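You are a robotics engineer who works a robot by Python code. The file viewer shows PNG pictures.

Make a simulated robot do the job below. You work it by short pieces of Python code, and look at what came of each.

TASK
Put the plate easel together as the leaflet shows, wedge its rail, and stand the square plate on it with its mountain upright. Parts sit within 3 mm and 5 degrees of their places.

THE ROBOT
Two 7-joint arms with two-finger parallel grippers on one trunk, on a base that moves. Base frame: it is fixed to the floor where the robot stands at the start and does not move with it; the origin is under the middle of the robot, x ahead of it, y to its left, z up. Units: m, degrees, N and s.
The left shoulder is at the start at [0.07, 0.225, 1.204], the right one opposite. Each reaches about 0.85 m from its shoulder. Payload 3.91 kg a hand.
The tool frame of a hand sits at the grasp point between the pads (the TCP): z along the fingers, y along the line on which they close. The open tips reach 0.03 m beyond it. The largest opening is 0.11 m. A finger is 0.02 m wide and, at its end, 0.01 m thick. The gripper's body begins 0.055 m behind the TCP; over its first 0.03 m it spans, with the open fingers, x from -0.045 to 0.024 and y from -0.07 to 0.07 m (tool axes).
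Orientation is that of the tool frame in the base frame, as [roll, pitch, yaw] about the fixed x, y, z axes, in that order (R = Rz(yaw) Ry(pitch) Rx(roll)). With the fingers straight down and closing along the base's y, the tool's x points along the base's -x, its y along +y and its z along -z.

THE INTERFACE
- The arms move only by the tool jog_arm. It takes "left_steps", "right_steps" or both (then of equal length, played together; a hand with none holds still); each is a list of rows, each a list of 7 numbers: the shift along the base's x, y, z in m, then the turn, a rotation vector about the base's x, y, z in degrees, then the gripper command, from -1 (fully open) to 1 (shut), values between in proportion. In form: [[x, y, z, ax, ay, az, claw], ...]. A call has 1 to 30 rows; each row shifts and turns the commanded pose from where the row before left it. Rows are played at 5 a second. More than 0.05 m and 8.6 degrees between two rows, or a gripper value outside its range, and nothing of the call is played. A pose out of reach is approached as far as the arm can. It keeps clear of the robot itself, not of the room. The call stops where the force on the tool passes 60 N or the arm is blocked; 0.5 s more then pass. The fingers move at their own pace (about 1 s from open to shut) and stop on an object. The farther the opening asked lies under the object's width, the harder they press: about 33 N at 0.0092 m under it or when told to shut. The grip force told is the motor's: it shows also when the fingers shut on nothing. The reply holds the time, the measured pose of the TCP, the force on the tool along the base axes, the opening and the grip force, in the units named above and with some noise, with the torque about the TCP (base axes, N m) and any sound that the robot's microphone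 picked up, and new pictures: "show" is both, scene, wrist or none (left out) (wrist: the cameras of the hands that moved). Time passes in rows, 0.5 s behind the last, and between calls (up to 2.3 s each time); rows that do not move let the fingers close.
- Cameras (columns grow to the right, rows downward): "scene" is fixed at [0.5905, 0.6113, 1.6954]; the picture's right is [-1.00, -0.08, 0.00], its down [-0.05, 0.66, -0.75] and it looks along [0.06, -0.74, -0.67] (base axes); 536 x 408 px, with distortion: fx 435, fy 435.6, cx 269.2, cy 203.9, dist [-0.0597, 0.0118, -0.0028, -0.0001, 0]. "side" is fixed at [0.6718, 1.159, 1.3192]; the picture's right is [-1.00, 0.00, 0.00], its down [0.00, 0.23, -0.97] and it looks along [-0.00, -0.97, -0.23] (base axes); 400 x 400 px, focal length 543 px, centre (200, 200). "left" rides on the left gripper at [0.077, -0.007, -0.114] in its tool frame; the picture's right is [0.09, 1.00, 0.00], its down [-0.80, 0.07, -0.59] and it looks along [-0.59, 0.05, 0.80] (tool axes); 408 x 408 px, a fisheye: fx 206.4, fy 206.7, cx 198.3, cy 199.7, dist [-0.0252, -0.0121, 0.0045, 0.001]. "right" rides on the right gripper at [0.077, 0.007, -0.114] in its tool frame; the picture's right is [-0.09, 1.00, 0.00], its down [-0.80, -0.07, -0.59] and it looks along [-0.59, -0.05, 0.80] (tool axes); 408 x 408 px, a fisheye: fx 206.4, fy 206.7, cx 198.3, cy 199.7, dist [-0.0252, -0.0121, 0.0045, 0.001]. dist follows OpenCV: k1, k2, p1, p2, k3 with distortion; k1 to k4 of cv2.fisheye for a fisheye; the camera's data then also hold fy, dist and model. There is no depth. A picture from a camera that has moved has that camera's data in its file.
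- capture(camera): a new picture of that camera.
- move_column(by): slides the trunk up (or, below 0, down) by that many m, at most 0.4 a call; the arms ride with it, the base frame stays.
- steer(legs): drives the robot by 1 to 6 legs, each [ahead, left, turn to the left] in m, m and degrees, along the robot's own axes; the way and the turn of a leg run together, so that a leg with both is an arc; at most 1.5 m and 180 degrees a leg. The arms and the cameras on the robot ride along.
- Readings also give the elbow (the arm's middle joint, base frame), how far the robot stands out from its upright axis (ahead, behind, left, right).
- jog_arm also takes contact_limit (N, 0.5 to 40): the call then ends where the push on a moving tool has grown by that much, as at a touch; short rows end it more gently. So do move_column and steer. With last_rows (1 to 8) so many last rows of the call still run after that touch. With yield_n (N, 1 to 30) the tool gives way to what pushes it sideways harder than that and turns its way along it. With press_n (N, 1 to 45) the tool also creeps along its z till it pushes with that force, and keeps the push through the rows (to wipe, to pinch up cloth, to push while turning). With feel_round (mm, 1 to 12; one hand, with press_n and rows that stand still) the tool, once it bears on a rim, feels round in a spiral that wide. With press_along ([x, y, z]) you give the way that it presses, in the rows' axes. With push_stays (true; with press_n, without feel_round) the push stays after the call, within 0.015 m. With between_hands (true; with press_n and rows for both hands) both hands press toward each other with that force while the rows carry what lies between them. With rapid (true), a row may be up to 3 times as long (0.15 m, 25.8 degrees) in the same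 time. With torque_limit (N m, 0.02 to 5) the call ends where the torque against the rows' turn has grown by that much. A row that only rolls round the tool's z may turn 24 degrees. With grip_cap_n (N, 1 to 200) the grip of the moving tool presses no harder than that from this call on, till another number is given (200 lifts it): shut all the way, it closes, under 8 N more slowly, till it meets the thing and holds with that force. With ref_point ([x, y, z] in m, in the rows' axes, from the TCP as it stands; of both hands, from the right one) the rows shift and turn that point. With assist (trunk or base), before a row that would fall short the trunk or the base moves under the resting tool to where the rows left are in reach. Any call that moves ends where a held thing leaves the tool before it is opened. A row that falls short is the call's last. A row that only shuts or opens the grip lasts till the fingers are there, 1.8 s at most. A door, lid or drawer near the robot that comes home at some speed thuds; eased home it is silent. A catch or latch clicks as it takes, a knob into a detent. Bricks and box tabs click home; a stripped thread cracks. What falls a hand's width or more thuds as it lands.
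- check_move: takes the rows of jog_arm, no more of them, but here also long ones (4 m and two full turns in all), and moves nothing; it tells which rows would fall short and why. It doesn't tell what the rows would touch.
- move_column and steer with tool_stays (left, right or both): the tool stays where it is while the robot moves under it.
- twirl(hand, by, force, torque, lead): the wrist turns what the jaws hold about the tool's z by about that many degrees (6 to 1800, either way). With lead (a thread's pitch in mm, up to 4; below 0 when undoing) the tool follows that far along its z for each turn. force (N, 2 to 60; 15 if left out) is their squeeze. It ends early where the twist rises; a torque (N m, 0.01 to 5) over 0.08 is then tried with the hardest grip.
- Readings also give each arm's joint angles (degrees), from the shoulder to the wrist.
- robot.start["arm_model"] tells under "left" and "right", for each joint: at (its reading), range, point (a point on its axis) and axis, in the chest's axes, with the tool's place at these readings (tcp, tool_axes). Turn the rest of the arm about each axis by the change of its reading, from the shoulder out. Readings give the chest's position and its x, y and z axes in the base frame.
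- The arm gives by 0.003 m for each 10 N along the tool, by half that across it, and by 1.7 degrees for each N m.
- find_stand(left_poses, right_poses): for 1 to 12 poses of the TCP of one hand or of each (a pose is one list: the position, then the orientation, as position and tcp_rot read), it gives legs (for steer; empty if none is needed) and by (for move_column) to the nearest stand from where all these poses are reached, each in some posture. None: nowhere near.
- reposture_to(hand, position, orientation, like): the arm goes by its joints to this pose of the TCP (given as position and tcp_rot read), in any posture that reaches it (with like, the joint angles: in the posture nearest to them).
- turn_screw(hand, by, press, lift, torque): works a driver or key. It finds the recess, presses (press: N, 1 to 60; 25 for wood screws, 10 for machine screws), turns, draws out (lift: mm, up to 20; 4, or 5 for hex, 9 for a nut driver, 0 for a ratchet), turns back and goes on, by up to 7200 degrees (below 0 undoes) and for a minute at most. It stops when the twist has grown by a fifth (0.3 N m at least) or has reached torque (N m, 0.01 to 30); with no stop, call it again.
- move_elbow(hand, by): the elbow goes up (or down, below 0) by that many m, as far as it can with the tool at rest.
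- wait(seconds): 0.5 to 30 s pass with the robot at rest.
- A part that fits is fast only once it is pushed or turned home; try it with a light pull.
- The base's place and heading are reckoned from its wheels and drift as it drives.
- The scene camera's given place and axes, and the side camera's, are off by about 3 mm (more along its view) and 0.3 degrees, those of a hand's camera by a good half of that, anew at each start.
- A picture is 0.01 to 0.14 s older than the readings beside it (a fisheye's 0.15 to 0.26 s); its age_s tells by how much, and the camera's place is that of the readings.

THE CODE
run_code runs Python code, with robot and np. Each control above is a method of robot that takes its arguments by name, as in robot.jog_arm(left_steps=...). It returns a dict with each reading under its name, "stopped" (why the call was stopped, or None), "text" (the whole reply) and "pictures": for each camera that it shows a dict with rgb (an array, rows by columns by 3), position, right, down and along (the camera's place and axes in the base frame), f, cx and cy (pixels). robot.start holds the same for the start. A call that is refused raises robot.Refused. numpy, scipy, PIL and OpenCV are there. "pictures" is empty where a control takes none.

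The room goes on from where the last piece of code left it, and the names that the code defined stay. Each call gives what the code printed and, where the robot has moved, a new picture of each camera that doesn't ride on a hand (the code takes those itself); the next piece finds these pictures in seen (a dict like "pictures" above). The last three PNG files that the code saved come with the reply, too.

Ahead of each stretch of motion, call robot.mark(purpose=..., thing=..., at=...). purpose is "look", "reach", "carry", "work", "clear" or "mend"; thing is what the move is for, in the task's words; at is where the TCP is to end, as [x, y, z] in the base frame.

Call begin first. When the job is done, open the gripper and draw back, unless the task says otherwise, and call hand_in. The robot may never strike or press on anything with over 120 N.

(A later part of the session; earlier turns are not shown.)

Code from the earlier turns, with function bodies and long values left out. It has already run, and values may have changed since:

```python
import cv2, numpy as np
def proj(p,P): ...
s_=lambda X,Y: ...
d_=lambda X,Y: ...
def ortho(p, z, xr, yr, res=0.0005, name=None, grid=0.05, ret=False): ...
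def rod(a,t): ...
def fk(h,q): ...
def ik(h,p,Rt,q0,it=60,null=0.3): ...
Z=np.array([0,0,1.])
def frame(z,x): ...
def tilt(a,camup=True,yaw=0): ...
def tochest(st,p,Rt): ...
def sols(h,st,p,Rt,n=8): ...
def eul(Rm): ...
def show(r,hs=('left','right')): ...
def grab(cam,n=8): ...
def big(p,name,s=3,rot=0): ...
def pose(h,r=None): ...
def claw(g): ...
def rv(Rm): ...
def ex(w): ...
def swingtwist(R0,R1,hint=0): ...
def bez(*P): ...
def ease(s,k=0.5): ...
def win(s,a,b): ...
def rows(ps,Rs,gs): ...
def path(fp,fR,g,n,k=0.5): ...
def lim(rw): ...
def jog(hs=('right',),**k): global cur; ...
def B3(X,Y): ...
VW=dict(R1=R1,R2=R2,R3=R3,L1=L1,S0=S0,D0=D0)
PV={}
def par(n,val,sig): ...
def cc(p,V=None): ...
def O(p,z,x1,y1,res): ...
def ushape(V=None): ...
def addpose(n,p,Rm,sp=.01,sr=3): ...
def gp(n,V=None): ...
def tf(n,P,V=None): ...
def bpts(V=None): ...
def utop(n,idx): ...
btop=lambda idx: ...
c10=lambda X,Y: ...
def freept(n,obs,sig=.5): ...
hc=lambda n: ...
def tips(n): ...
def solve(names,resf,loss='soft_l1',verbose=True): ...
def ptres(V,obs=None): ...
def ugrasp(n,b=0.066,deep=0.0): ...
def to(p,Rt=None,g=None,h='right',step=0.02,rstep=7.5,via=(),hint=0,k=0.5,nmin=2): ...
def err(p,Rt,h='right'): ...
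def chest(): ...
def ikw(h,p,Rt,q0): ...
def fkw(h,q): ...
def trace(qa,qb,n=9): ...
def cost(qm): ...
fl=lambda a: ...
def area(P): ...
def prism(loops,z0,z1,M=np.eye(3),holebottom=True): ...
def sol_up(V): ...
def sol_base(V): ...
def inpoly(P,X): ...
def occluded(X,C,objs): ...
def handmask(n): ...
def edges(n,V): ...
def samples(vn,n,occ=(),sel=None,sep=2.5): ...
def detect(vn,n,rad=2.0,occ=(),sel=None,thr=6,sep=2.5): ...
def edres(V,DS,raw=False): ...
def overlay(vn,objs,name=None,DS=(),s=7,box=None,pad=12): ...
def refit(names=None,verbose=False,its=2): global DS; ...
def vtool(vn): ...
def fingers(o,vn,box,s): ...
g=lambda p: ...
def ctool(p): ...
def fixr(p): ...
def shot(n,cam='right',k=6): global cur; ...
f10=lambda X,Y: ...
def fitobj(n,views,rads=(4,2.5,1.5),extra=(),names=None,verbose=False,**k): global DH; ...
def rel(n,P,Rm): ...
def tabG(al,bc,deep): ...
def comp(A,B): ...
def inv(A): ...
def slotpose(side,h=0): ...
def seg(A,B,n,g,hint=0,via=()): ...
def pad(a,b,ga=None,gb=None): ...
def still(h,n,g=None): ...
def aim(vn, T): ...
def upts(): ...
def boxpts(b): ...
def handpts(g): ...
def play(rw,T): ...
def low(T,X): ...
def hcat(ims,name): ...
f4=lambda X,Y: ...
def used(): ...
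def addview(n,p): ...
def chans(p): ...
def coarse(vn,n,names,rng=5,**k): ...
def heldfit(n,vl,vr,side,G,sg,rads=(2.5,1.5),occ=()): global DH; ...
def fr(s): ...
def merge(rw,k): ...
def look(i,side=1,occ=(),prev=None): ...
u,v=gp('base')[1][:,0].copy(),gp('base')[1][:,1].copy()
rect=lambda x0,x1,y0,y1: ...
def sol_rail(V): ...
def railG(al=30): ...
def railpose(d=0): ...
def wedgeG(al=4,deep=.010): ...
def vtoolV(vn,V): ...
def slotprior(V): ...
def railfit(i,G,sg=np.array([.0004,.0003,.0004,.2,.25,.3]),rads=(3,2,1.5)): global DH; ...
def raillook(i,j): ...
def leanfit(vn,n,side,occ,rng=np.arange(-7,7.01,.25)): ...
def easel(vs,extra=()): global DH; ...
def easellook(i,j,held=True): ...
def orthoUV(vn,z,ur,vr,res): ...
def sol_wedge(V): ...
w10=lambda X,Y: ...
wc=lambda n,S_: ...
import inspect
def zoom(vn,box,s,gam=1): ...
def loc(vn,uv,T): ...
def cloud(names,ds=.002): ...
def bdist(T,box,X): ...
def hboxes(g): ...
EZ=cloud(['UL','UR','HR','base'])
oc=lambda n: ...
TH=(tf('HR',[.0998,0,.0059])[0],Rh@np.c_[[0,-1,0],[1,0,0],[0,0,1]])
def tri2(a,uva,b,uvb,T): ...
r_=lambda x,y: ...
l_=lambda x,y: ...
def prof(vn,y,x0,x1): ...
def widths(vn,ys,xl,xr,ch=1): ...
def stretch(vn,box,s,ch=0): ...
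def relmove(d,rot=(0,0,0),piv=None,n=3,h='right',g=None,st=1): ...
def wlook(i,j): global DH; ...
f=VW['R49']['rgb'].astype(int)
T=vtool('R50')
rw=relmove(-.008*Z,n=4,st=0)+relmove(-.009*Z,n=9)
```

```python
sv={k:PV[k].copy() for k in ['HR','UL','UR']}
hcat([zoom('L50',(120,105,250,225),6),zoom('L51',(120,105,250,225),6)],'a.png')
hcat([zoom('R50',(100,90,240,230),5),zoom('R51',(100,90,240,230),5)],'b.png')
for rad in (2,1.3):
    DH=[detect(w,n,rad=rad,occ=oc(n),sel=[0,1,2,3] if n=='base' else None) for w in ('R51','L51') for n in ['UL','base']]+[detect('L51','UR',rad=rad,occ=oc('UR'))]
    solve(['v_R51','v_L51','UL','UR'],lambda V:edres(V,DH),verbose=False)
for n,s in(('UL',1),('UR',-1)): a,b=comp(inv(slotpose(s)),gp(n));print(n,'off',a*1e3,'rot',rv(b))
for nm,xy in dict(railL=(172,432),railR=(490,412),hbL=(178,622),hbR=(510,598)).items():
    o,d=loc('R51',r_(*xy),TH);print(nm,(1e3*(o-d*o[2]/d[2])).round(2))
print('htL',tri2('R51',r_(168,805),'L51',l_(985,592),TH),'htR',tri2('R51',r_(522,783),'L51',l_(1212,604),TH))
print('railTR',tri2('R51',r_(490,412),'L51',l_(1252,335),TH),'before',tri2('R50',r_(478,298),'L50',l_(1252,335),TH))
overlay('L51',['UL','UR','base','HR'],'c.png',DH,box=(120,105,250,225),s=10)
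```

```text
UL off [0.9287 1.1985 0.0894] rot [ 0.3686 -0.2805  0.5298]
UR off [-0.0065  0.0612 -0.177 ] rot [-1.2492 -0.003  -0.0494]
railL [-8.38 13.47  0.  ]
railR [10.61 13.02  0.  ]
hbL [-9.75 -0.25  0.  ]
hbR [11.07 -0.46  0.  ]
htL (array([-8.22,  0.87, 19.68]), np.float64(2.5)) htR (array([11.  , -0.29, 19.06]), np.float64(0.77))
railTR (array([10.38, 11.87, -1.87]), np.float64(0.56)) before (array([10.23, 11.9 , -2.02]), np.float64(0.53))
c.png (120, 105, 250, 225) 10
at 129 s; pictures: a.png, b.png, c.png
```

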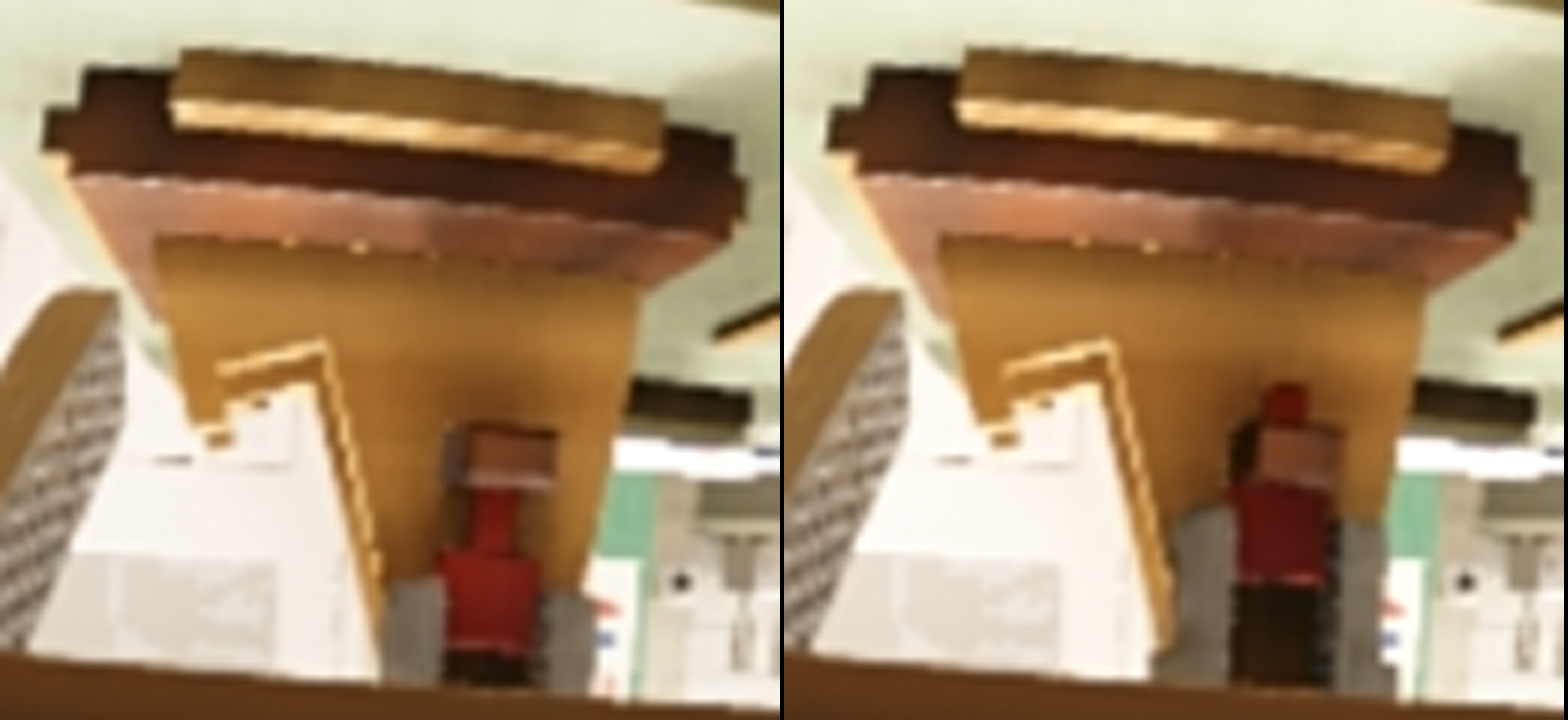

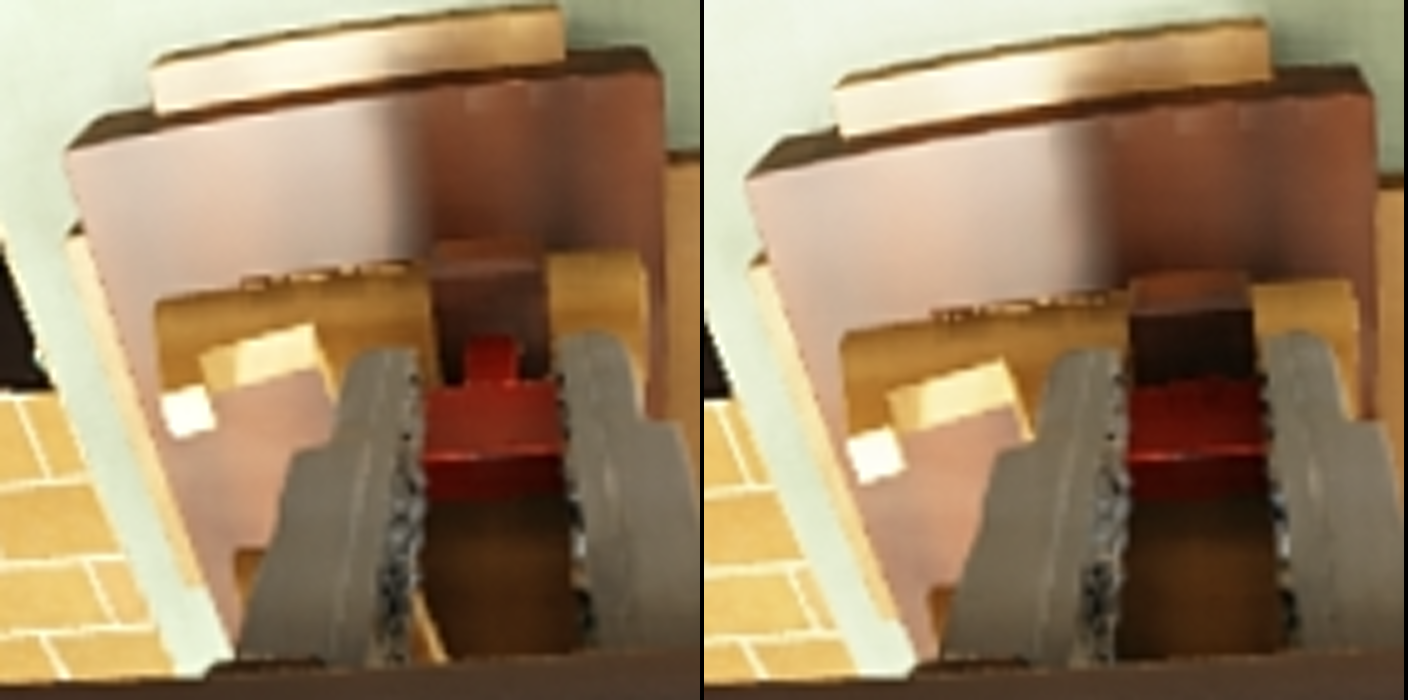

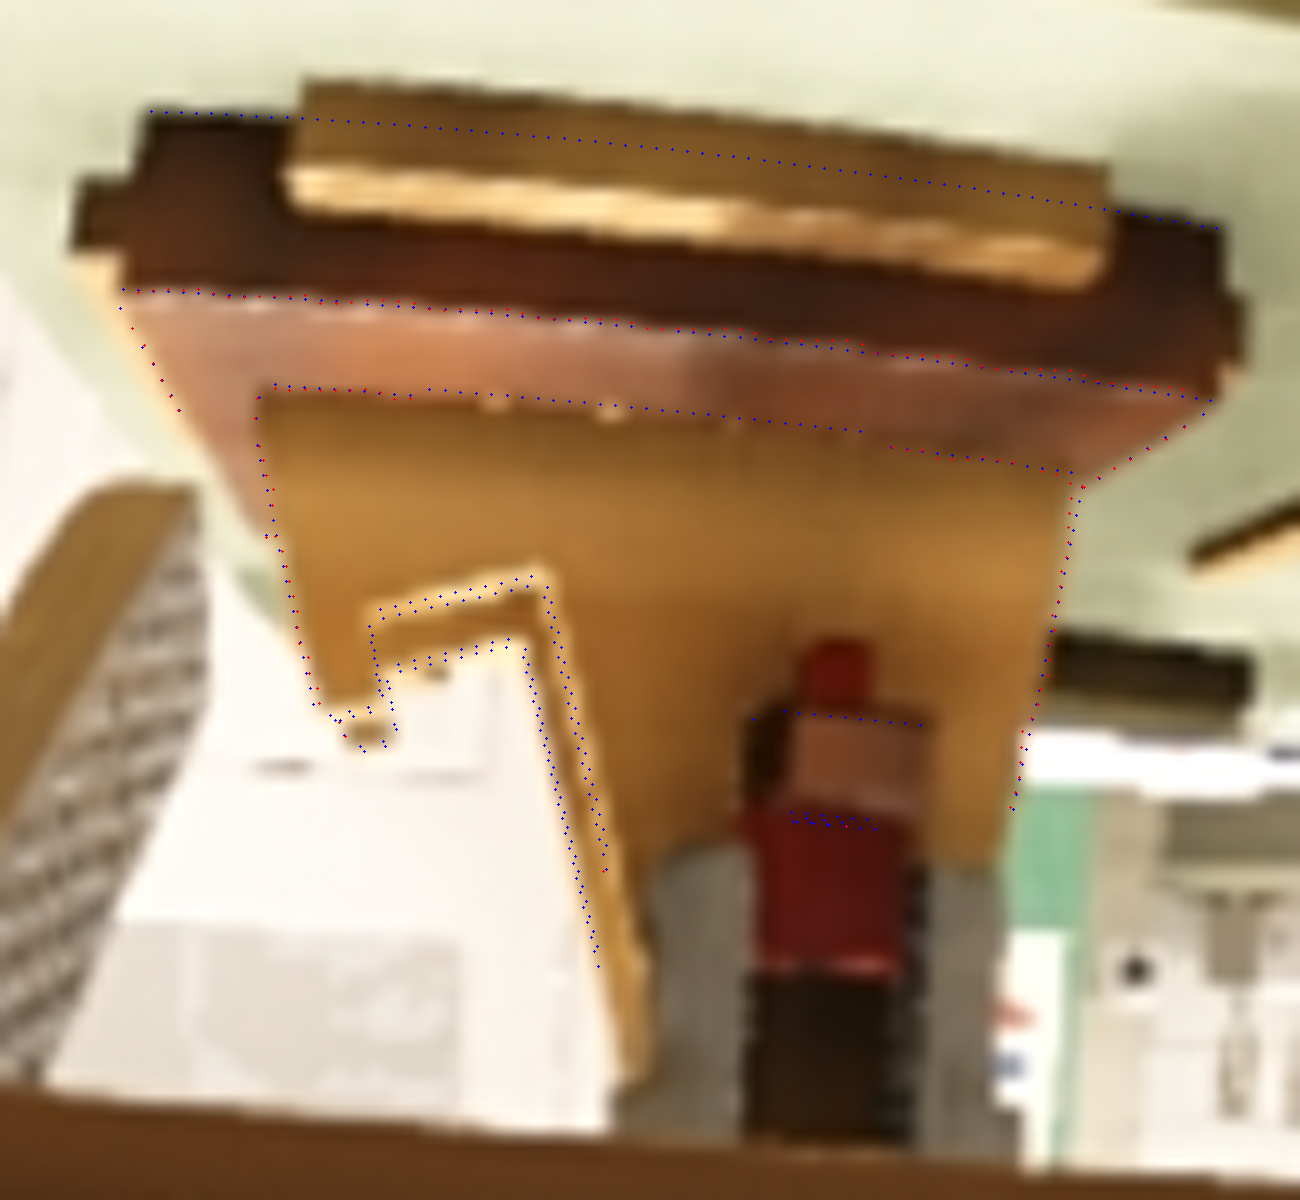

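```python
robot.mark(purpose='work',thing='the wedge',at=list(map(float,pose('right')[0])))
jog(right_steps=relmove(-.002*Z,n=2,st=2))
jog(right_steps=relmove(.0072*Z,n=5,st=2))
wlook(52,51)
hcat([zoom('L51',(120,105,250,225),6),zoom('L52',(120,105,250,225),6)],'b.png')
```

```text
t 130.1 stopped None
right [0.5932, -0.1796, 0.9861] [179.8, 6.3, 69.7] F [-0.8, 0.4, 12.9] T [-0.09, 0.1, -0.03] gap 0.0206 33.2 q [96.5, -3.7, -122.8, 69.4, -66.9, 17.5, -85.9]
["right joints allow a turn about the tool's z of: [270.0, -100.0]"]
t 131.6 stopped None
right [0.5936, -0.1803, 0.9876] [179.7, 6.1, 69.9] F [-0.3, -0.1, 0.2] T [0.03, -0.02, 0.01] gap 0.0206 32.8 q [96.9, -3.4, -122.5, 70.2, -67.1, 17.3, -85.7]
["right joints allow a turn about the tool's z of: [270.0, -100.0]"]
wedge top [ 0.5596 -5.4534 19.1097] [0.0067 0.1855 0.1291] tip [  0.4253  -5.4487 -22.39  ]
at 132 s; pictures: scene, side, a.png, b.png
```

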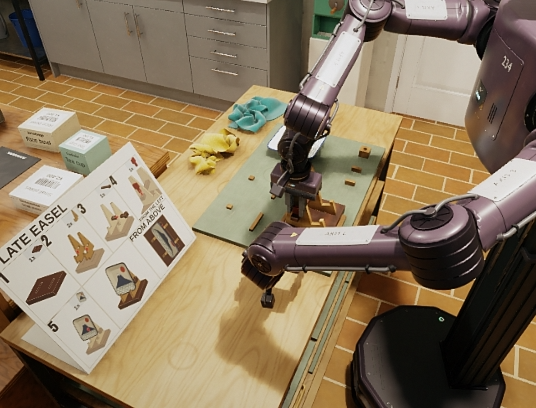

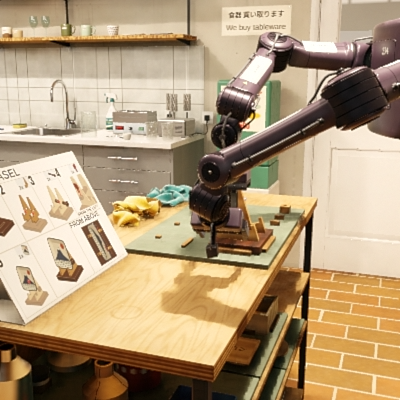

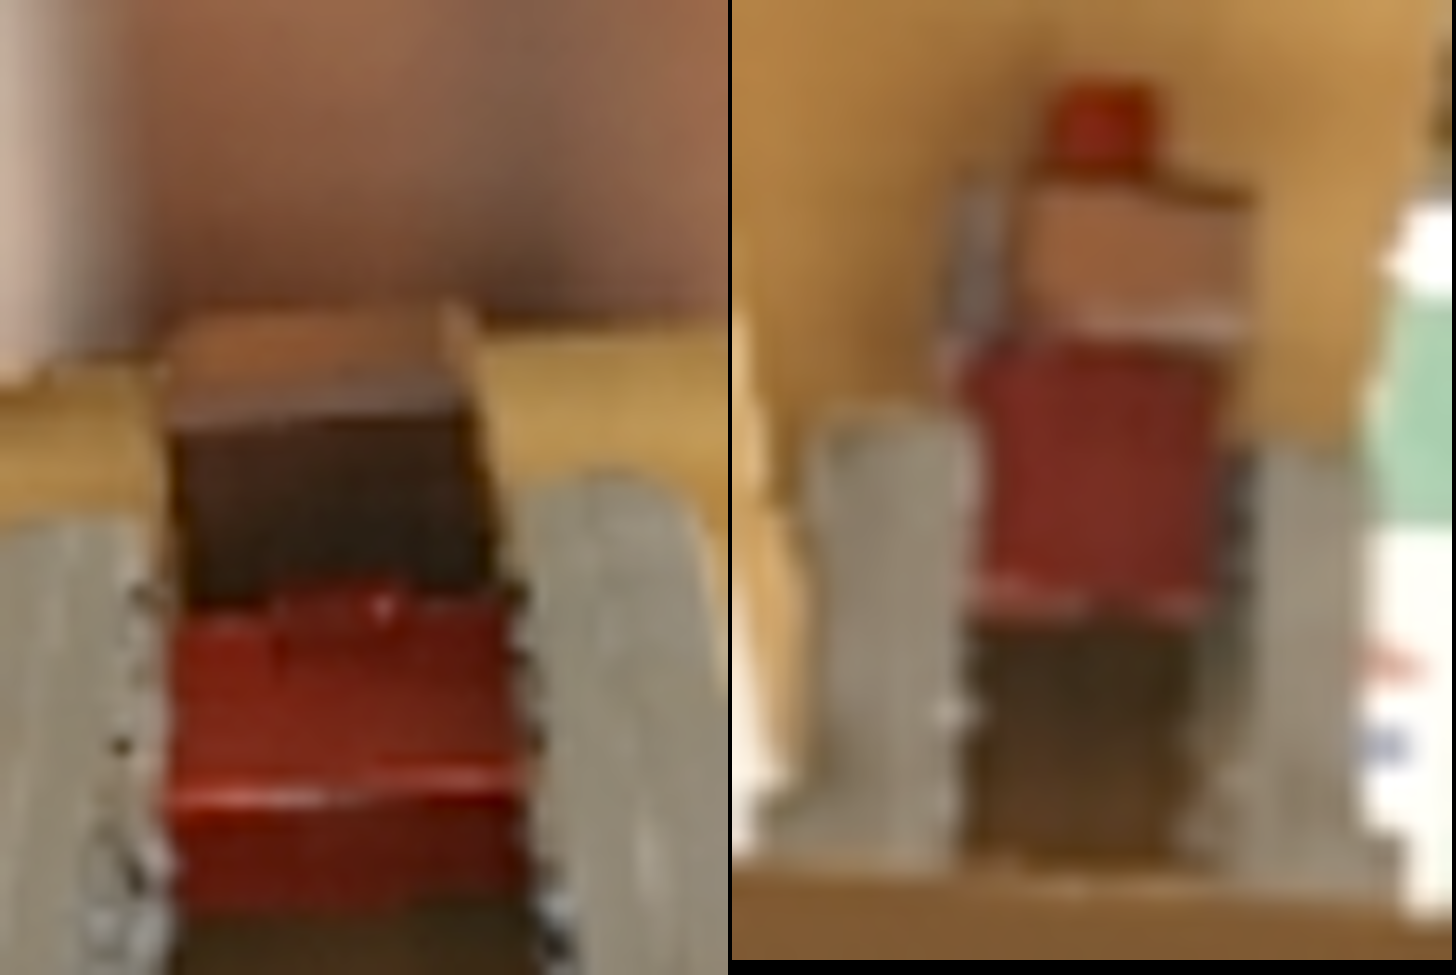

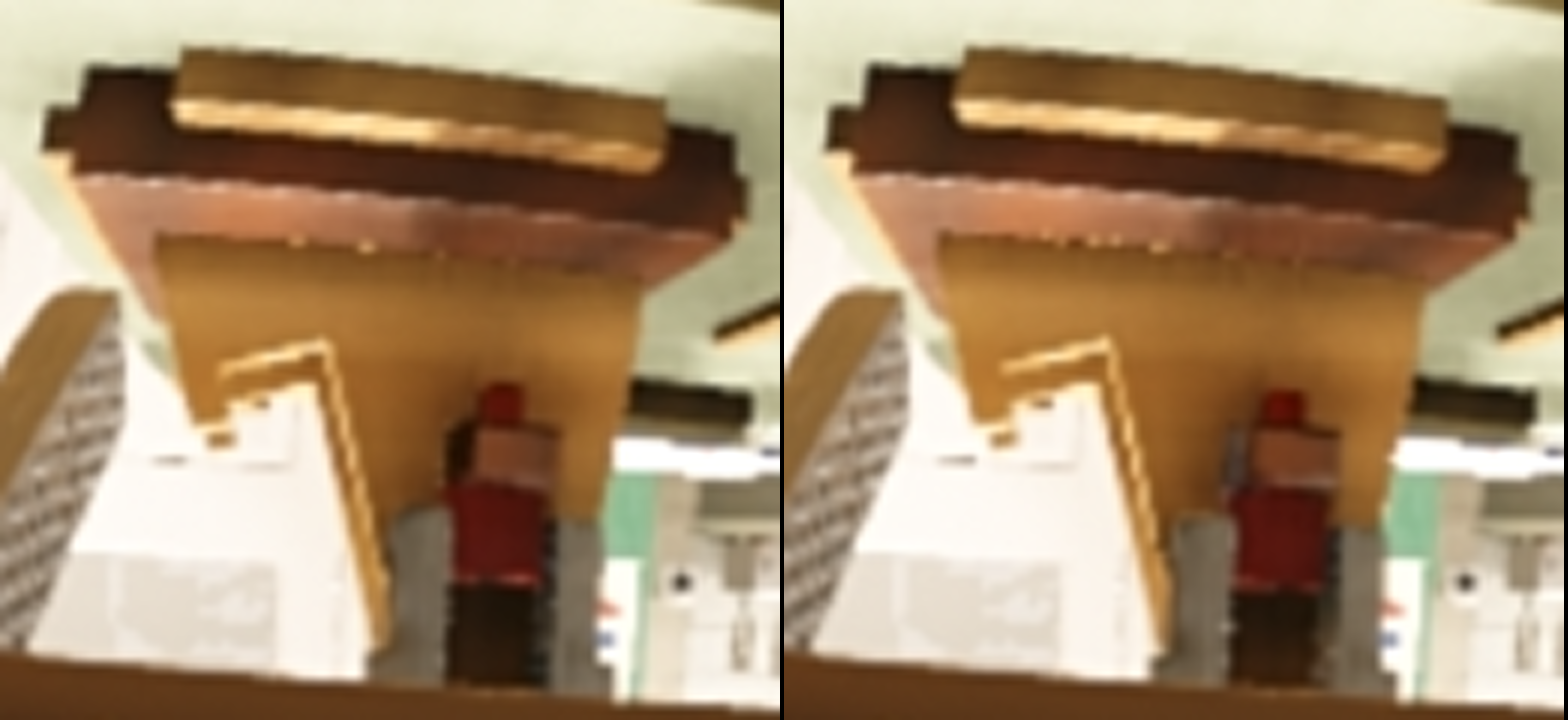

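```python
jog(right_steps=relmove(-.006*Z,n=3,st=0)+relmove(-.0065*Z,n=6,st=3))
wlook(53,52)
hcat([zoom('L51',(120,105,250,225),6),zoom('L53',(120,105,250,225),6)],'b.png')
```

```text
t 134.1 stopped None
right [0.5932, -0.1782, 0.9845] [179.8, 6.4, 69.8] F [-1.3, 3.1, 22.3] T [-0.16, 0.12, -0.01] gap 0.0206 33.0 q [96.1, -4.2, -123.1, 68.4, -66.8, 17.5, -86.2]
["right joints allow a turn about the tool's z of: [270.0, -100.0]"]
wedge top [ 0.5723 -3.6375 14.9713] [-0.0779  0.0656  0.1291] tip [  0.5249  -3.6939 -26.5287]
at 134 s; pictures: scene, side, a.png, b.png
```

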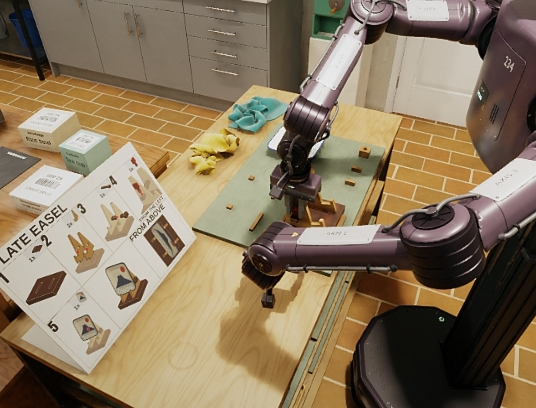

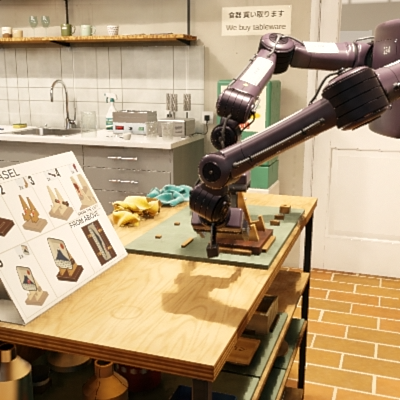

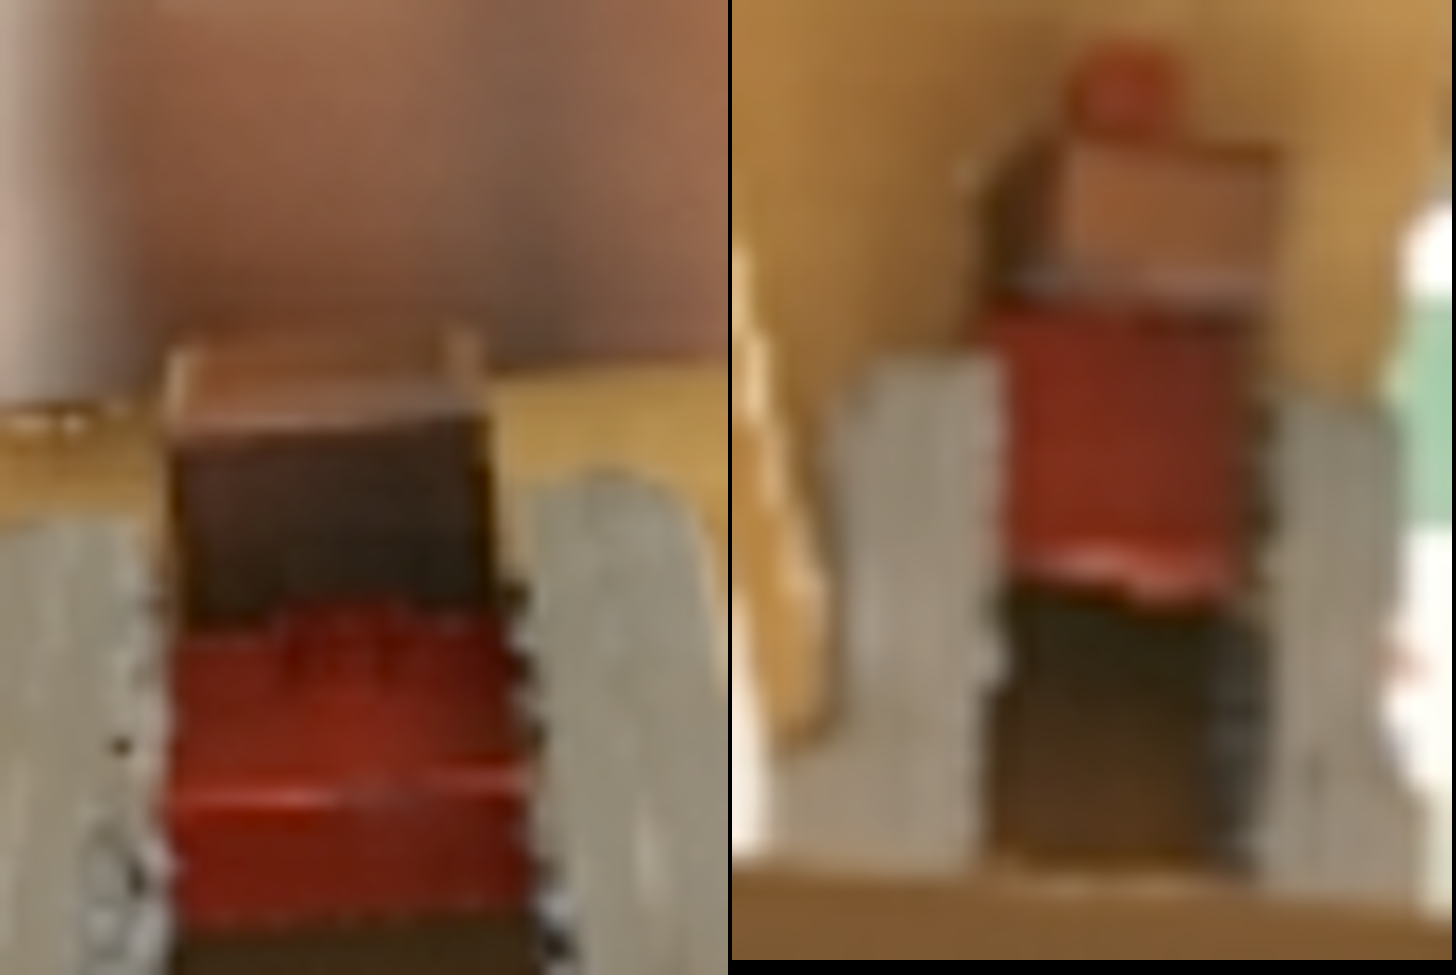

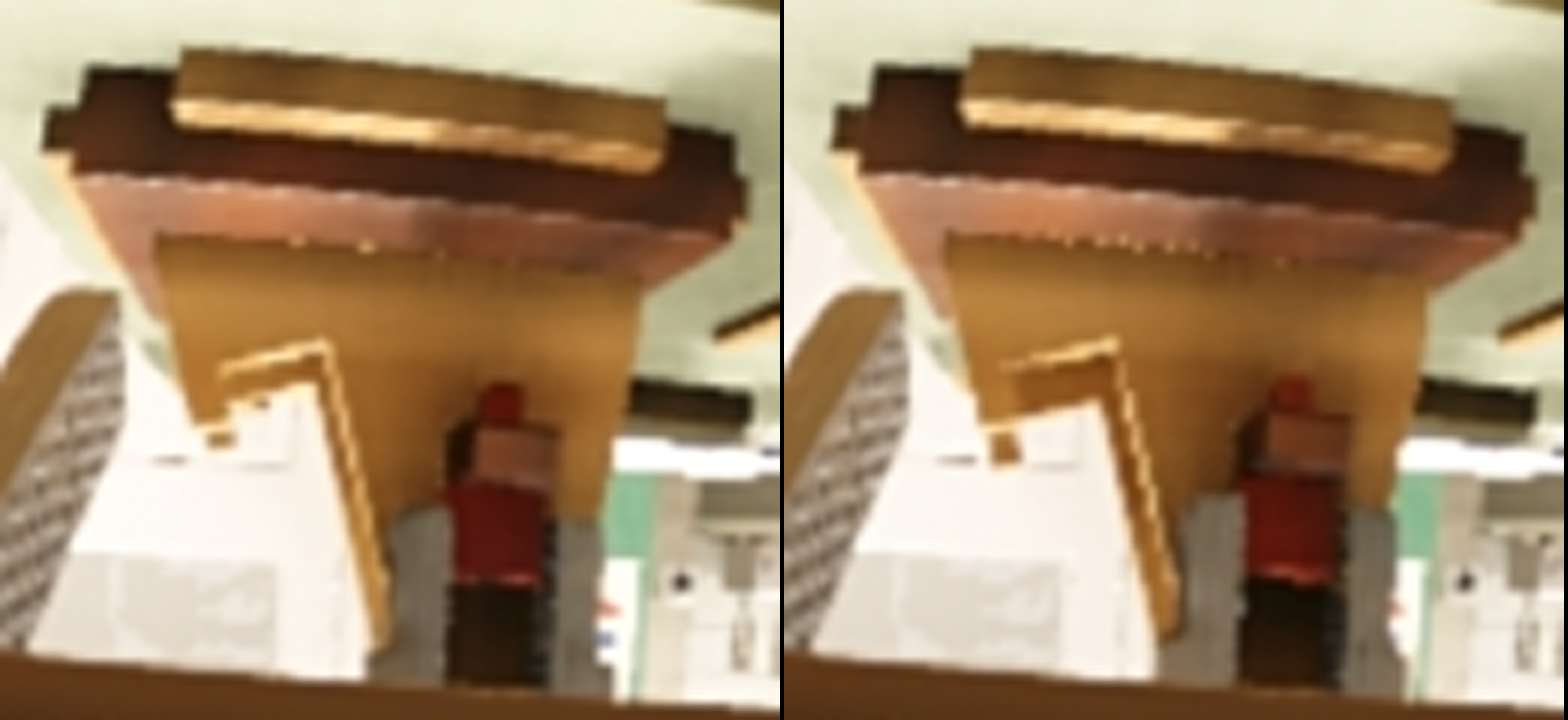

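```python
robot.mark(purpose='mend',thing='the wedge',at=list(map(float,pose('right')[0]+.002*Z-.0013*v)))
jog(right_steps=relmove(.0076*Z-.0005*v,n=5,st=2))
wlook(54,53)
hcat([zoom('L51',(120,105,250,225),6),zoom('L54',(120,105,250,225),6)],'b.png')
```

```text
t 135.6 stopped None
right [0.5947, -0.1807, 0.9851] [179.8, 5.9, 69.9] F [1.9, 1.2, 6.5] T [0.13, 0.04, 0.0] gap 0.0206 33.5 q [96.4, -3.3, -122.7, 69.8, -66.6, 17.1, -85.9]
["right joints allow a turn about the tool's z of: [270.0, -100.0]"]
wedge top [ 0.7074 -4.492  15.3636] [0.2608 0.1286 0.0241] tip [  0.6142  -4.3031 -26.1359]
at 136 s; pictures: scene, side, a.png, b.png
```

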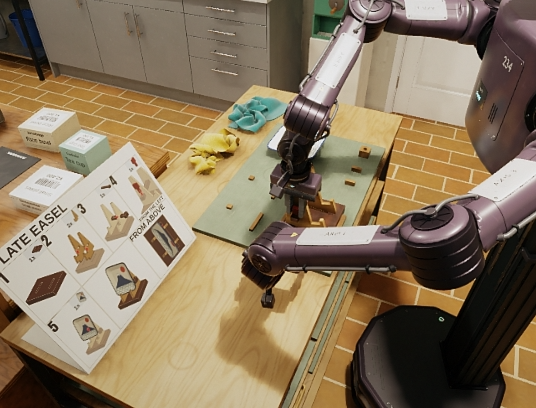

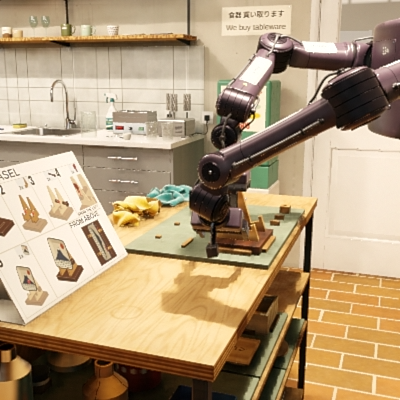

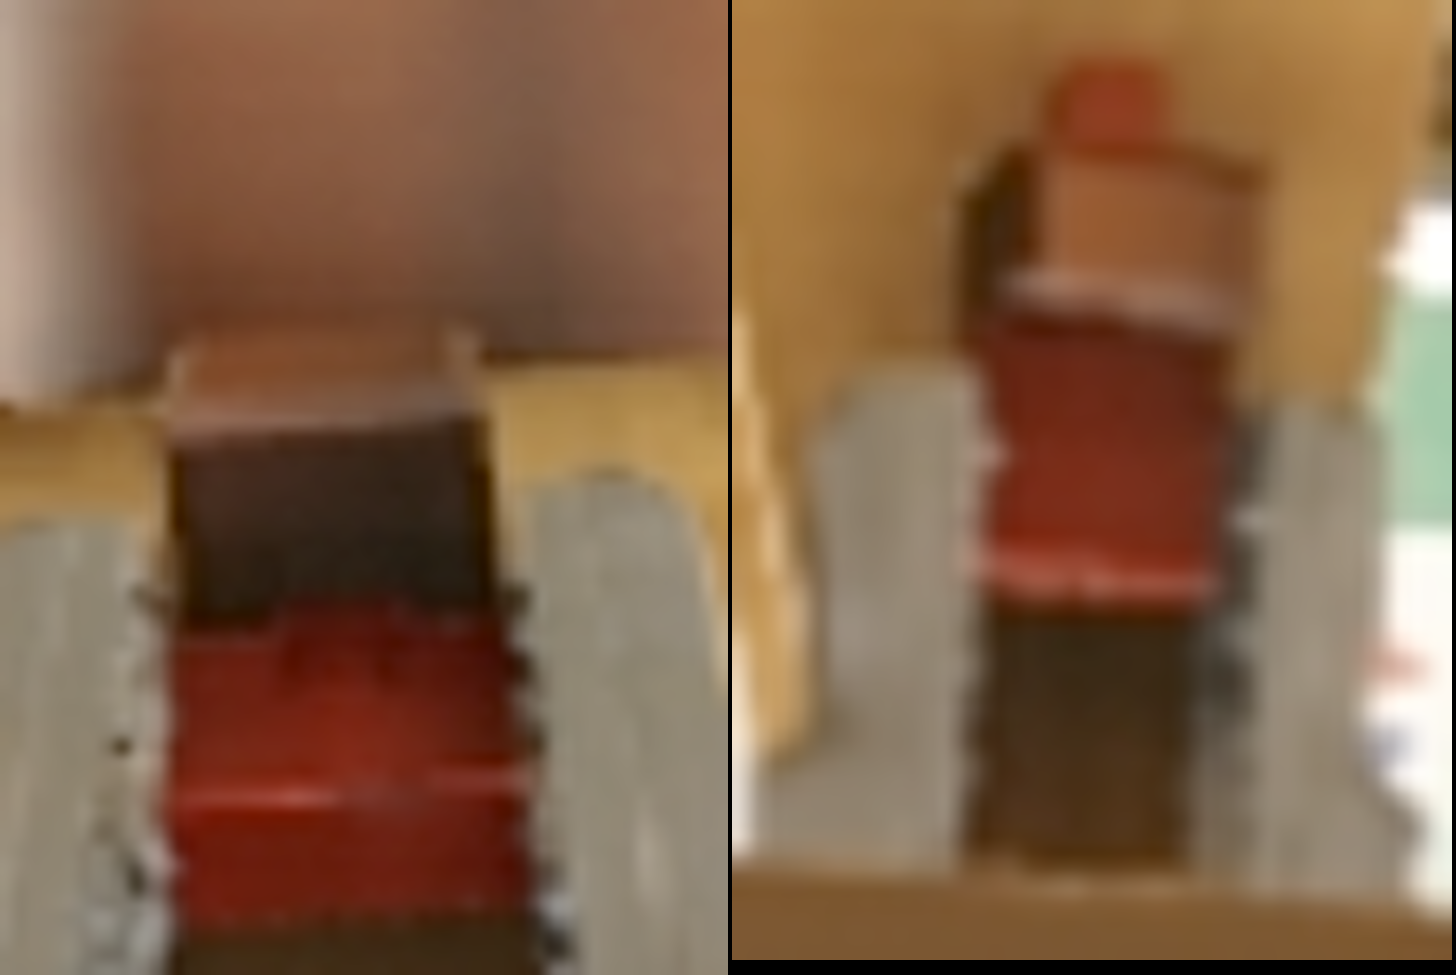

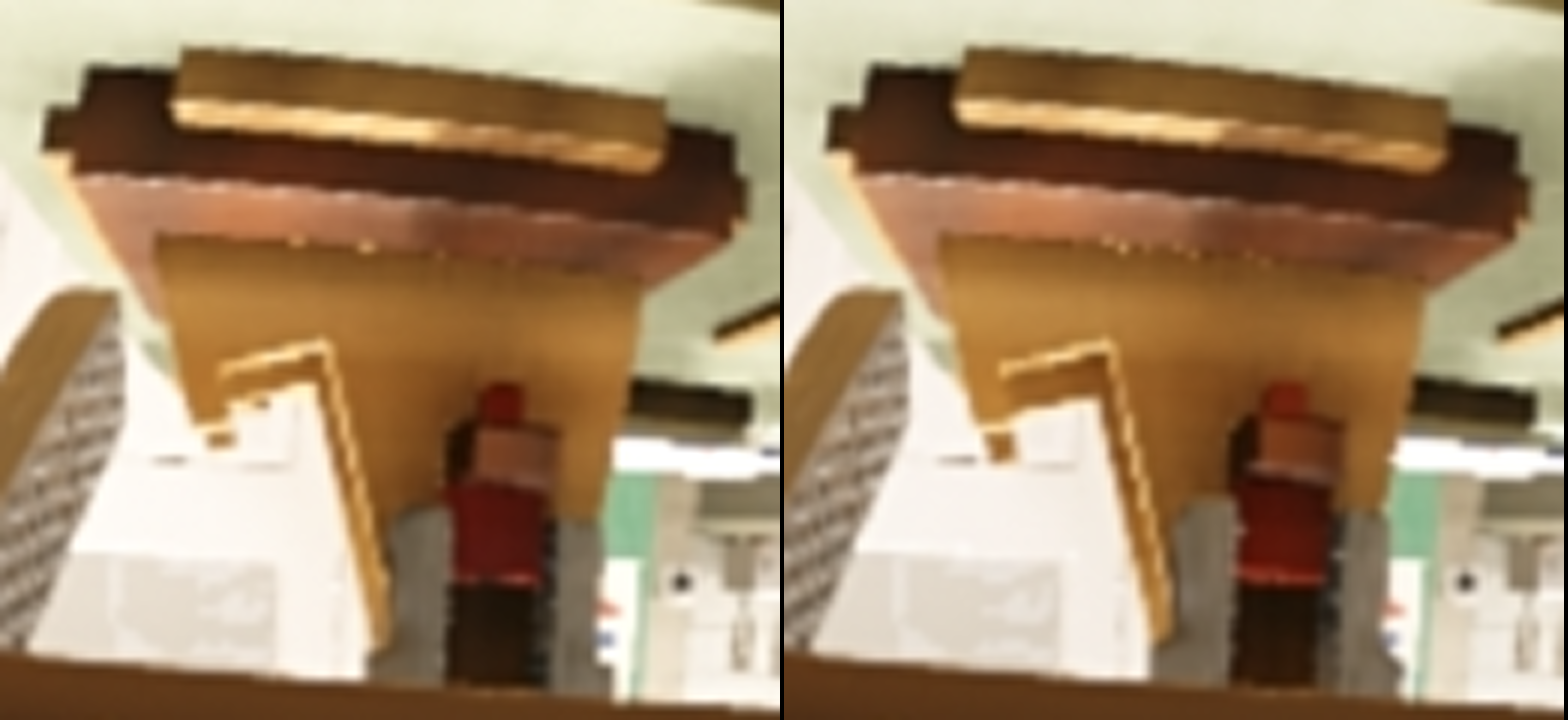

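```python
robot.mark(purpose='clear',thing='the wedge',at=list(map(float,pose('right')[0]+.002*Z)))
jog(right_steps=relmove(.0026*Z-.0004*v,n=2,st=1)+still('right',3,claw(.04)))
wlook(55,54)
hcat([zoom('L51',(120,105,250,225),6),zoom('L55',(120,105,250,225),6)],'b.png')
```

```text
t 137.3 stopped None
right [0.5941, -0.1816, 0.9852] [180.0, 6.2, 69.6] F [0.2, 0.9, -0.4] T [0.03, 0.0, -0.01] gap 0.0398 0.0 q [96.5, -3.2, -122.6, 70.0, -66.9, 17.2, -85.6]
["right joints allow a turn about the tool's z of: [270.0, -100.0]"]
wedge top [ 0.18   -6.8172 16.6229] [ 0.2225  0.1679 -0.0434] tip [  0.0585  -6.656  -24.8766]
at 137 s; pictures: scene, side, a.png, b.png
```

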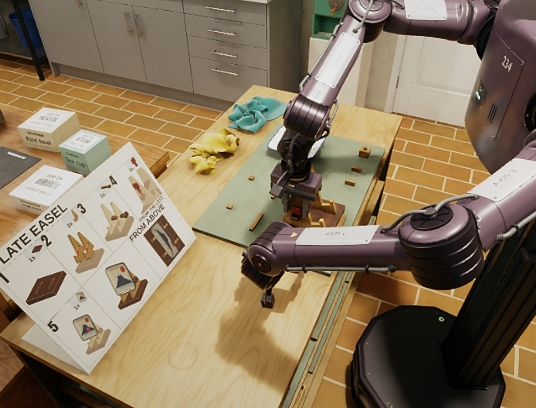

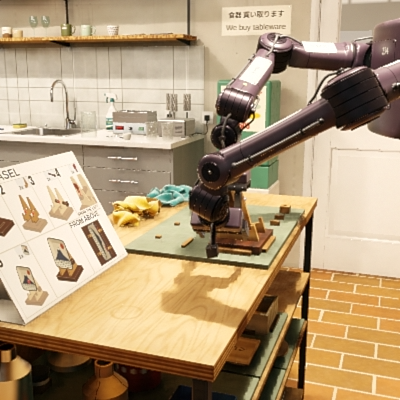

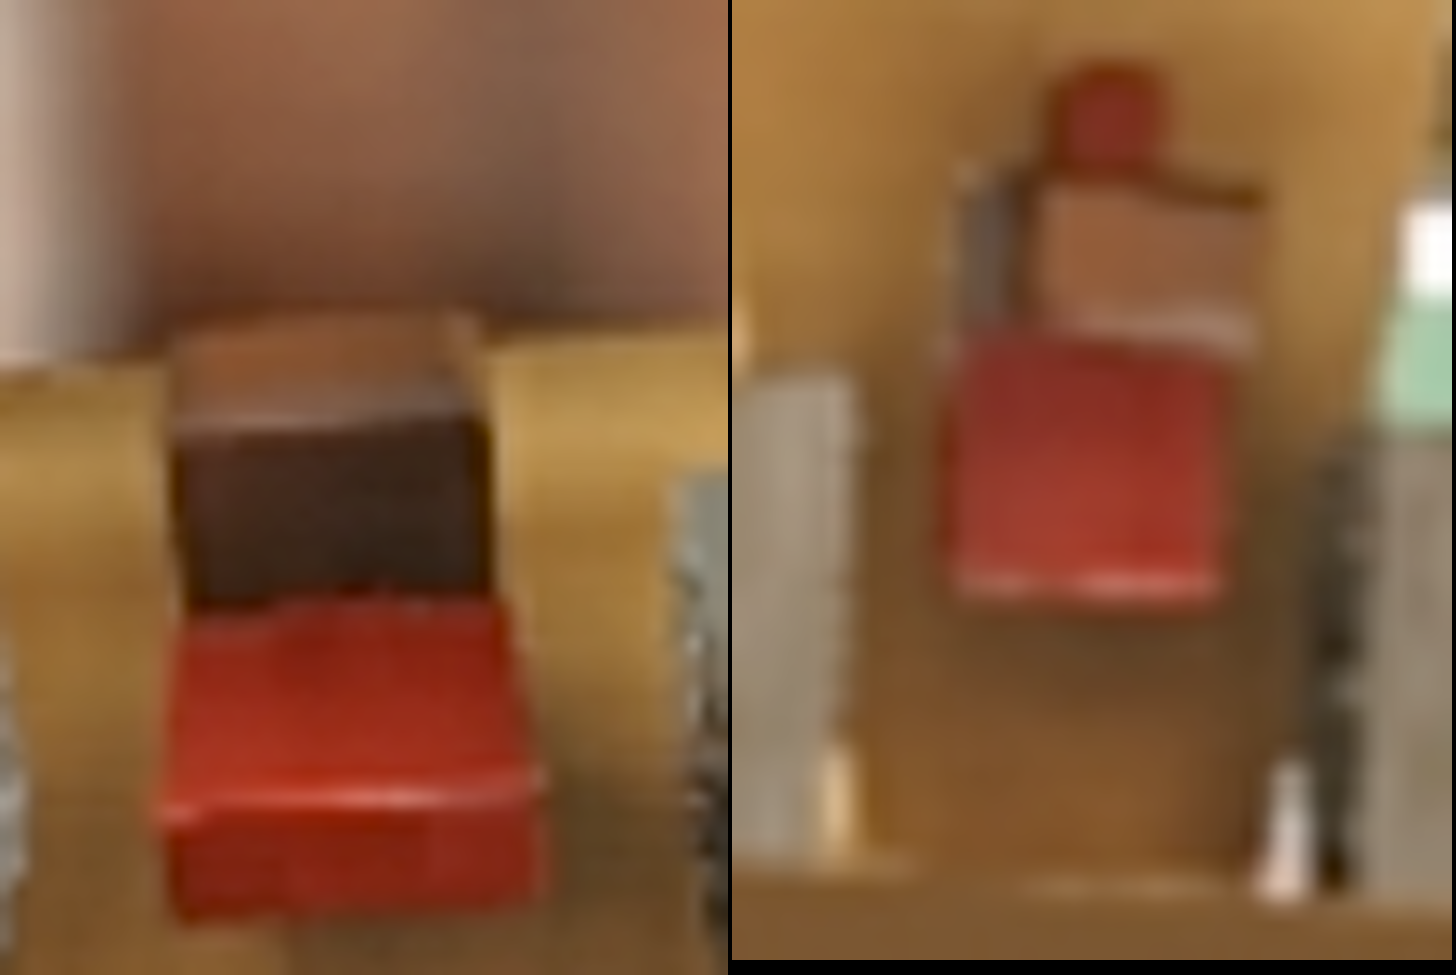

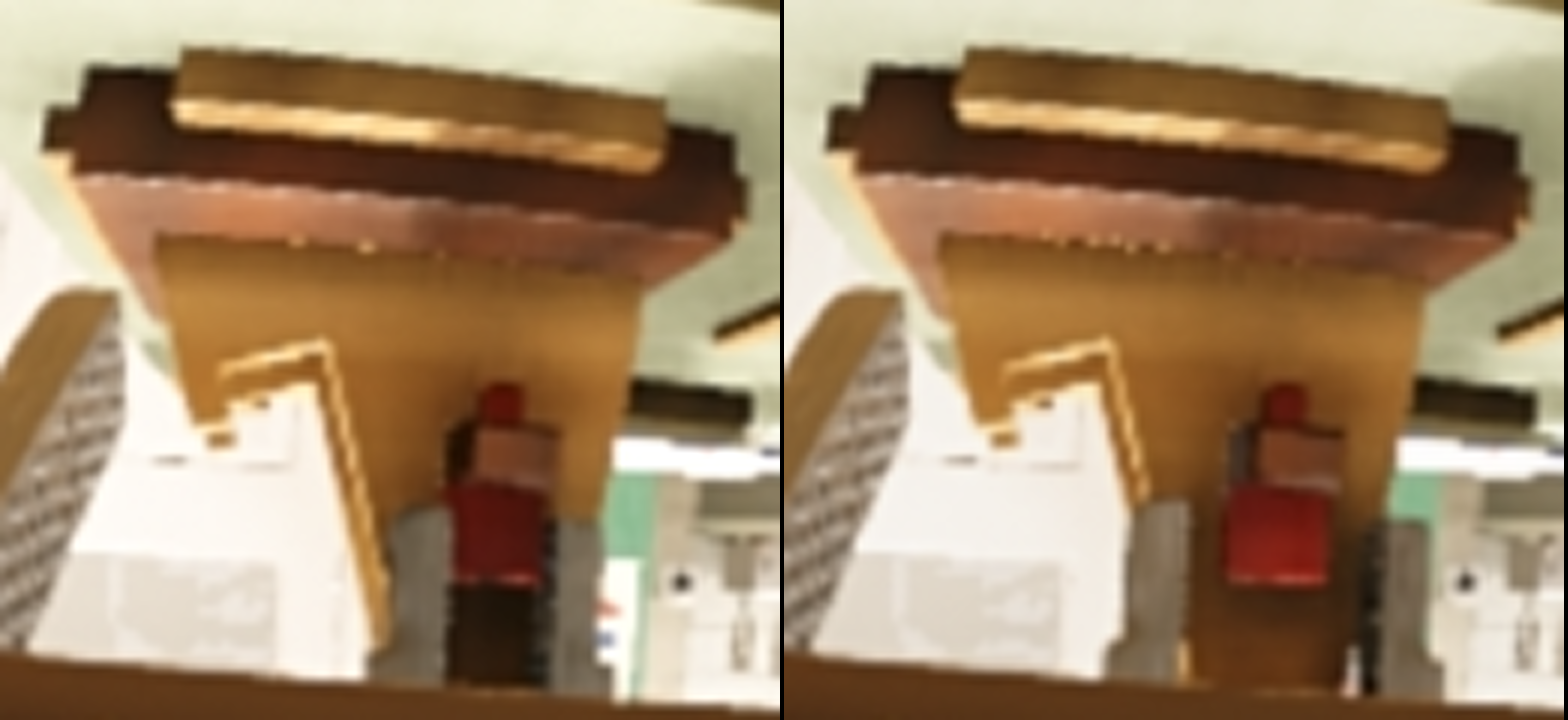

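```python
addpose('HW',TH[0]+TH[1]@[0,-.005,.019],TH[1],.002,2)
for n in ['HR','UL','UR']: addpose(n,*gp(n),.001,1)
al2=['HR','UL','UR','base','HW'];oc2=lambda n:[x for x in al2 if x!=n]
def report():
    for n,s in(('UL',1),('UR',-1)): a,b=comp(inv(slotpose(s)),gp(n));print(n,'off',a*1e3,'rot',rv(b))
    N=(slotpose(-1)[0]+slotpose(-1)[1]@[*PV['ush'][17:19],.005],gp('base')[1]@np.c_[[0,1,0],[-1,0,0],[0,0,1]]);a,b=comp(inv(N),gp('HR'));print('rail off',a*1e3,rv(b))
    NW=(N[0]+N[1]@[.0946,0,.0059+.0191],gp('base')[1]);a,b=comp(inv(NW),gp('HW'));print('wedge off',a*1e3,rv(b))
for rad in (2,1.3):
    DH=[detect(w,n,rad=rad,occ=oc2(n),sel=[0,1,2,3] if n=='base' else None) for w in ('R55','L55') for n in ['UL','base','HR','HW']]+[detect('L55','UR',rad=rad,occ=oc2('UR'))]
    solve(['v_R55','v_L55','UL','UR','HR','HW'],lambda V:edres(V,DH),verbose=False)
report()
overlay('R55',al2,'a.png',DH,box=(100,90,240,230))
shot('S55','scene');shot('D55','side')
pc=.76*u-.338*v+.905*Z;ims=[]
for n in VW:
    if n[0]=='T': continue
    c=cc(n);d=pc-c['position']
    if d@c['along']/np.linalg.norm(d)>.55:
        q=proj(c,pc[None])[0].round().astype(int)
        if n[0] in 'RL' and 0<q[0]<408 and 0<q[1]<408 and handmask(n)[q[1],q[0]]==0: print(n,q,(-d@np.c_[u,v,Z]).round(3))
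```

```text
UL off [0.9346 1.1041 0.4312] rot [-0.6455 -0.4625  0.4304]
UR off [-0.0408  0.0727 -0.1784] rot [-1.2483 -0.0012 -0.0578]
rail off [-0.4511  0.2098  0.9202] [ 0.0871 -0.3105 -0.5972]
wedge off [ 0.8196 -0.3707  1.5381] [ 1.5947  0.675  -0.4325]
a.png (100, 90, 240, 230) 7
R1 [218 203] [-0.263 -0.119  0.375]
R2 [198  22] [-0.046 -0.047  0.263]
L2 [ 60 197] [-0.376  0.211  0.356]
L29 [333  72] [-0.064  0.276  0.392]
R35 [377 182] [-0.202  0.013  0.179]
L35 [227 180] [-0.184  0.619  0.055]
L38 [227 179] [-0.184  0.618  0.058]
L39 [227 179] [-0.184  0.619  0.057]
L40 [227 179] [-0.184  0.619  0.058]
L41 [227 179] [-0.184  0.619  0.058]
L42 [227 179] [-0.184  0.619  0.058]
L43 [227 179] [-0.184  0.619  0.056]
L47 [227 180] [-0.185  0.619  0.055]
L48 [227 179] [-0.185  0.62   0.057]
L49 [227 179] [-0.185  0.62   0.057]
L50 [227 179] [-0.185  0.619  0.057]
L51 [227 179] [-0.185  0.619  0.057]
L52 [227 179] [-0.184  0.619  0.057]
L53 [227 179] [-0.186  0.62   0.058]
L54 [226 179] [-0.185  0.62   0.058]
L55 [227 179] [-0.185  0.62   0.058]
at 137 s; pictures: a.png
```

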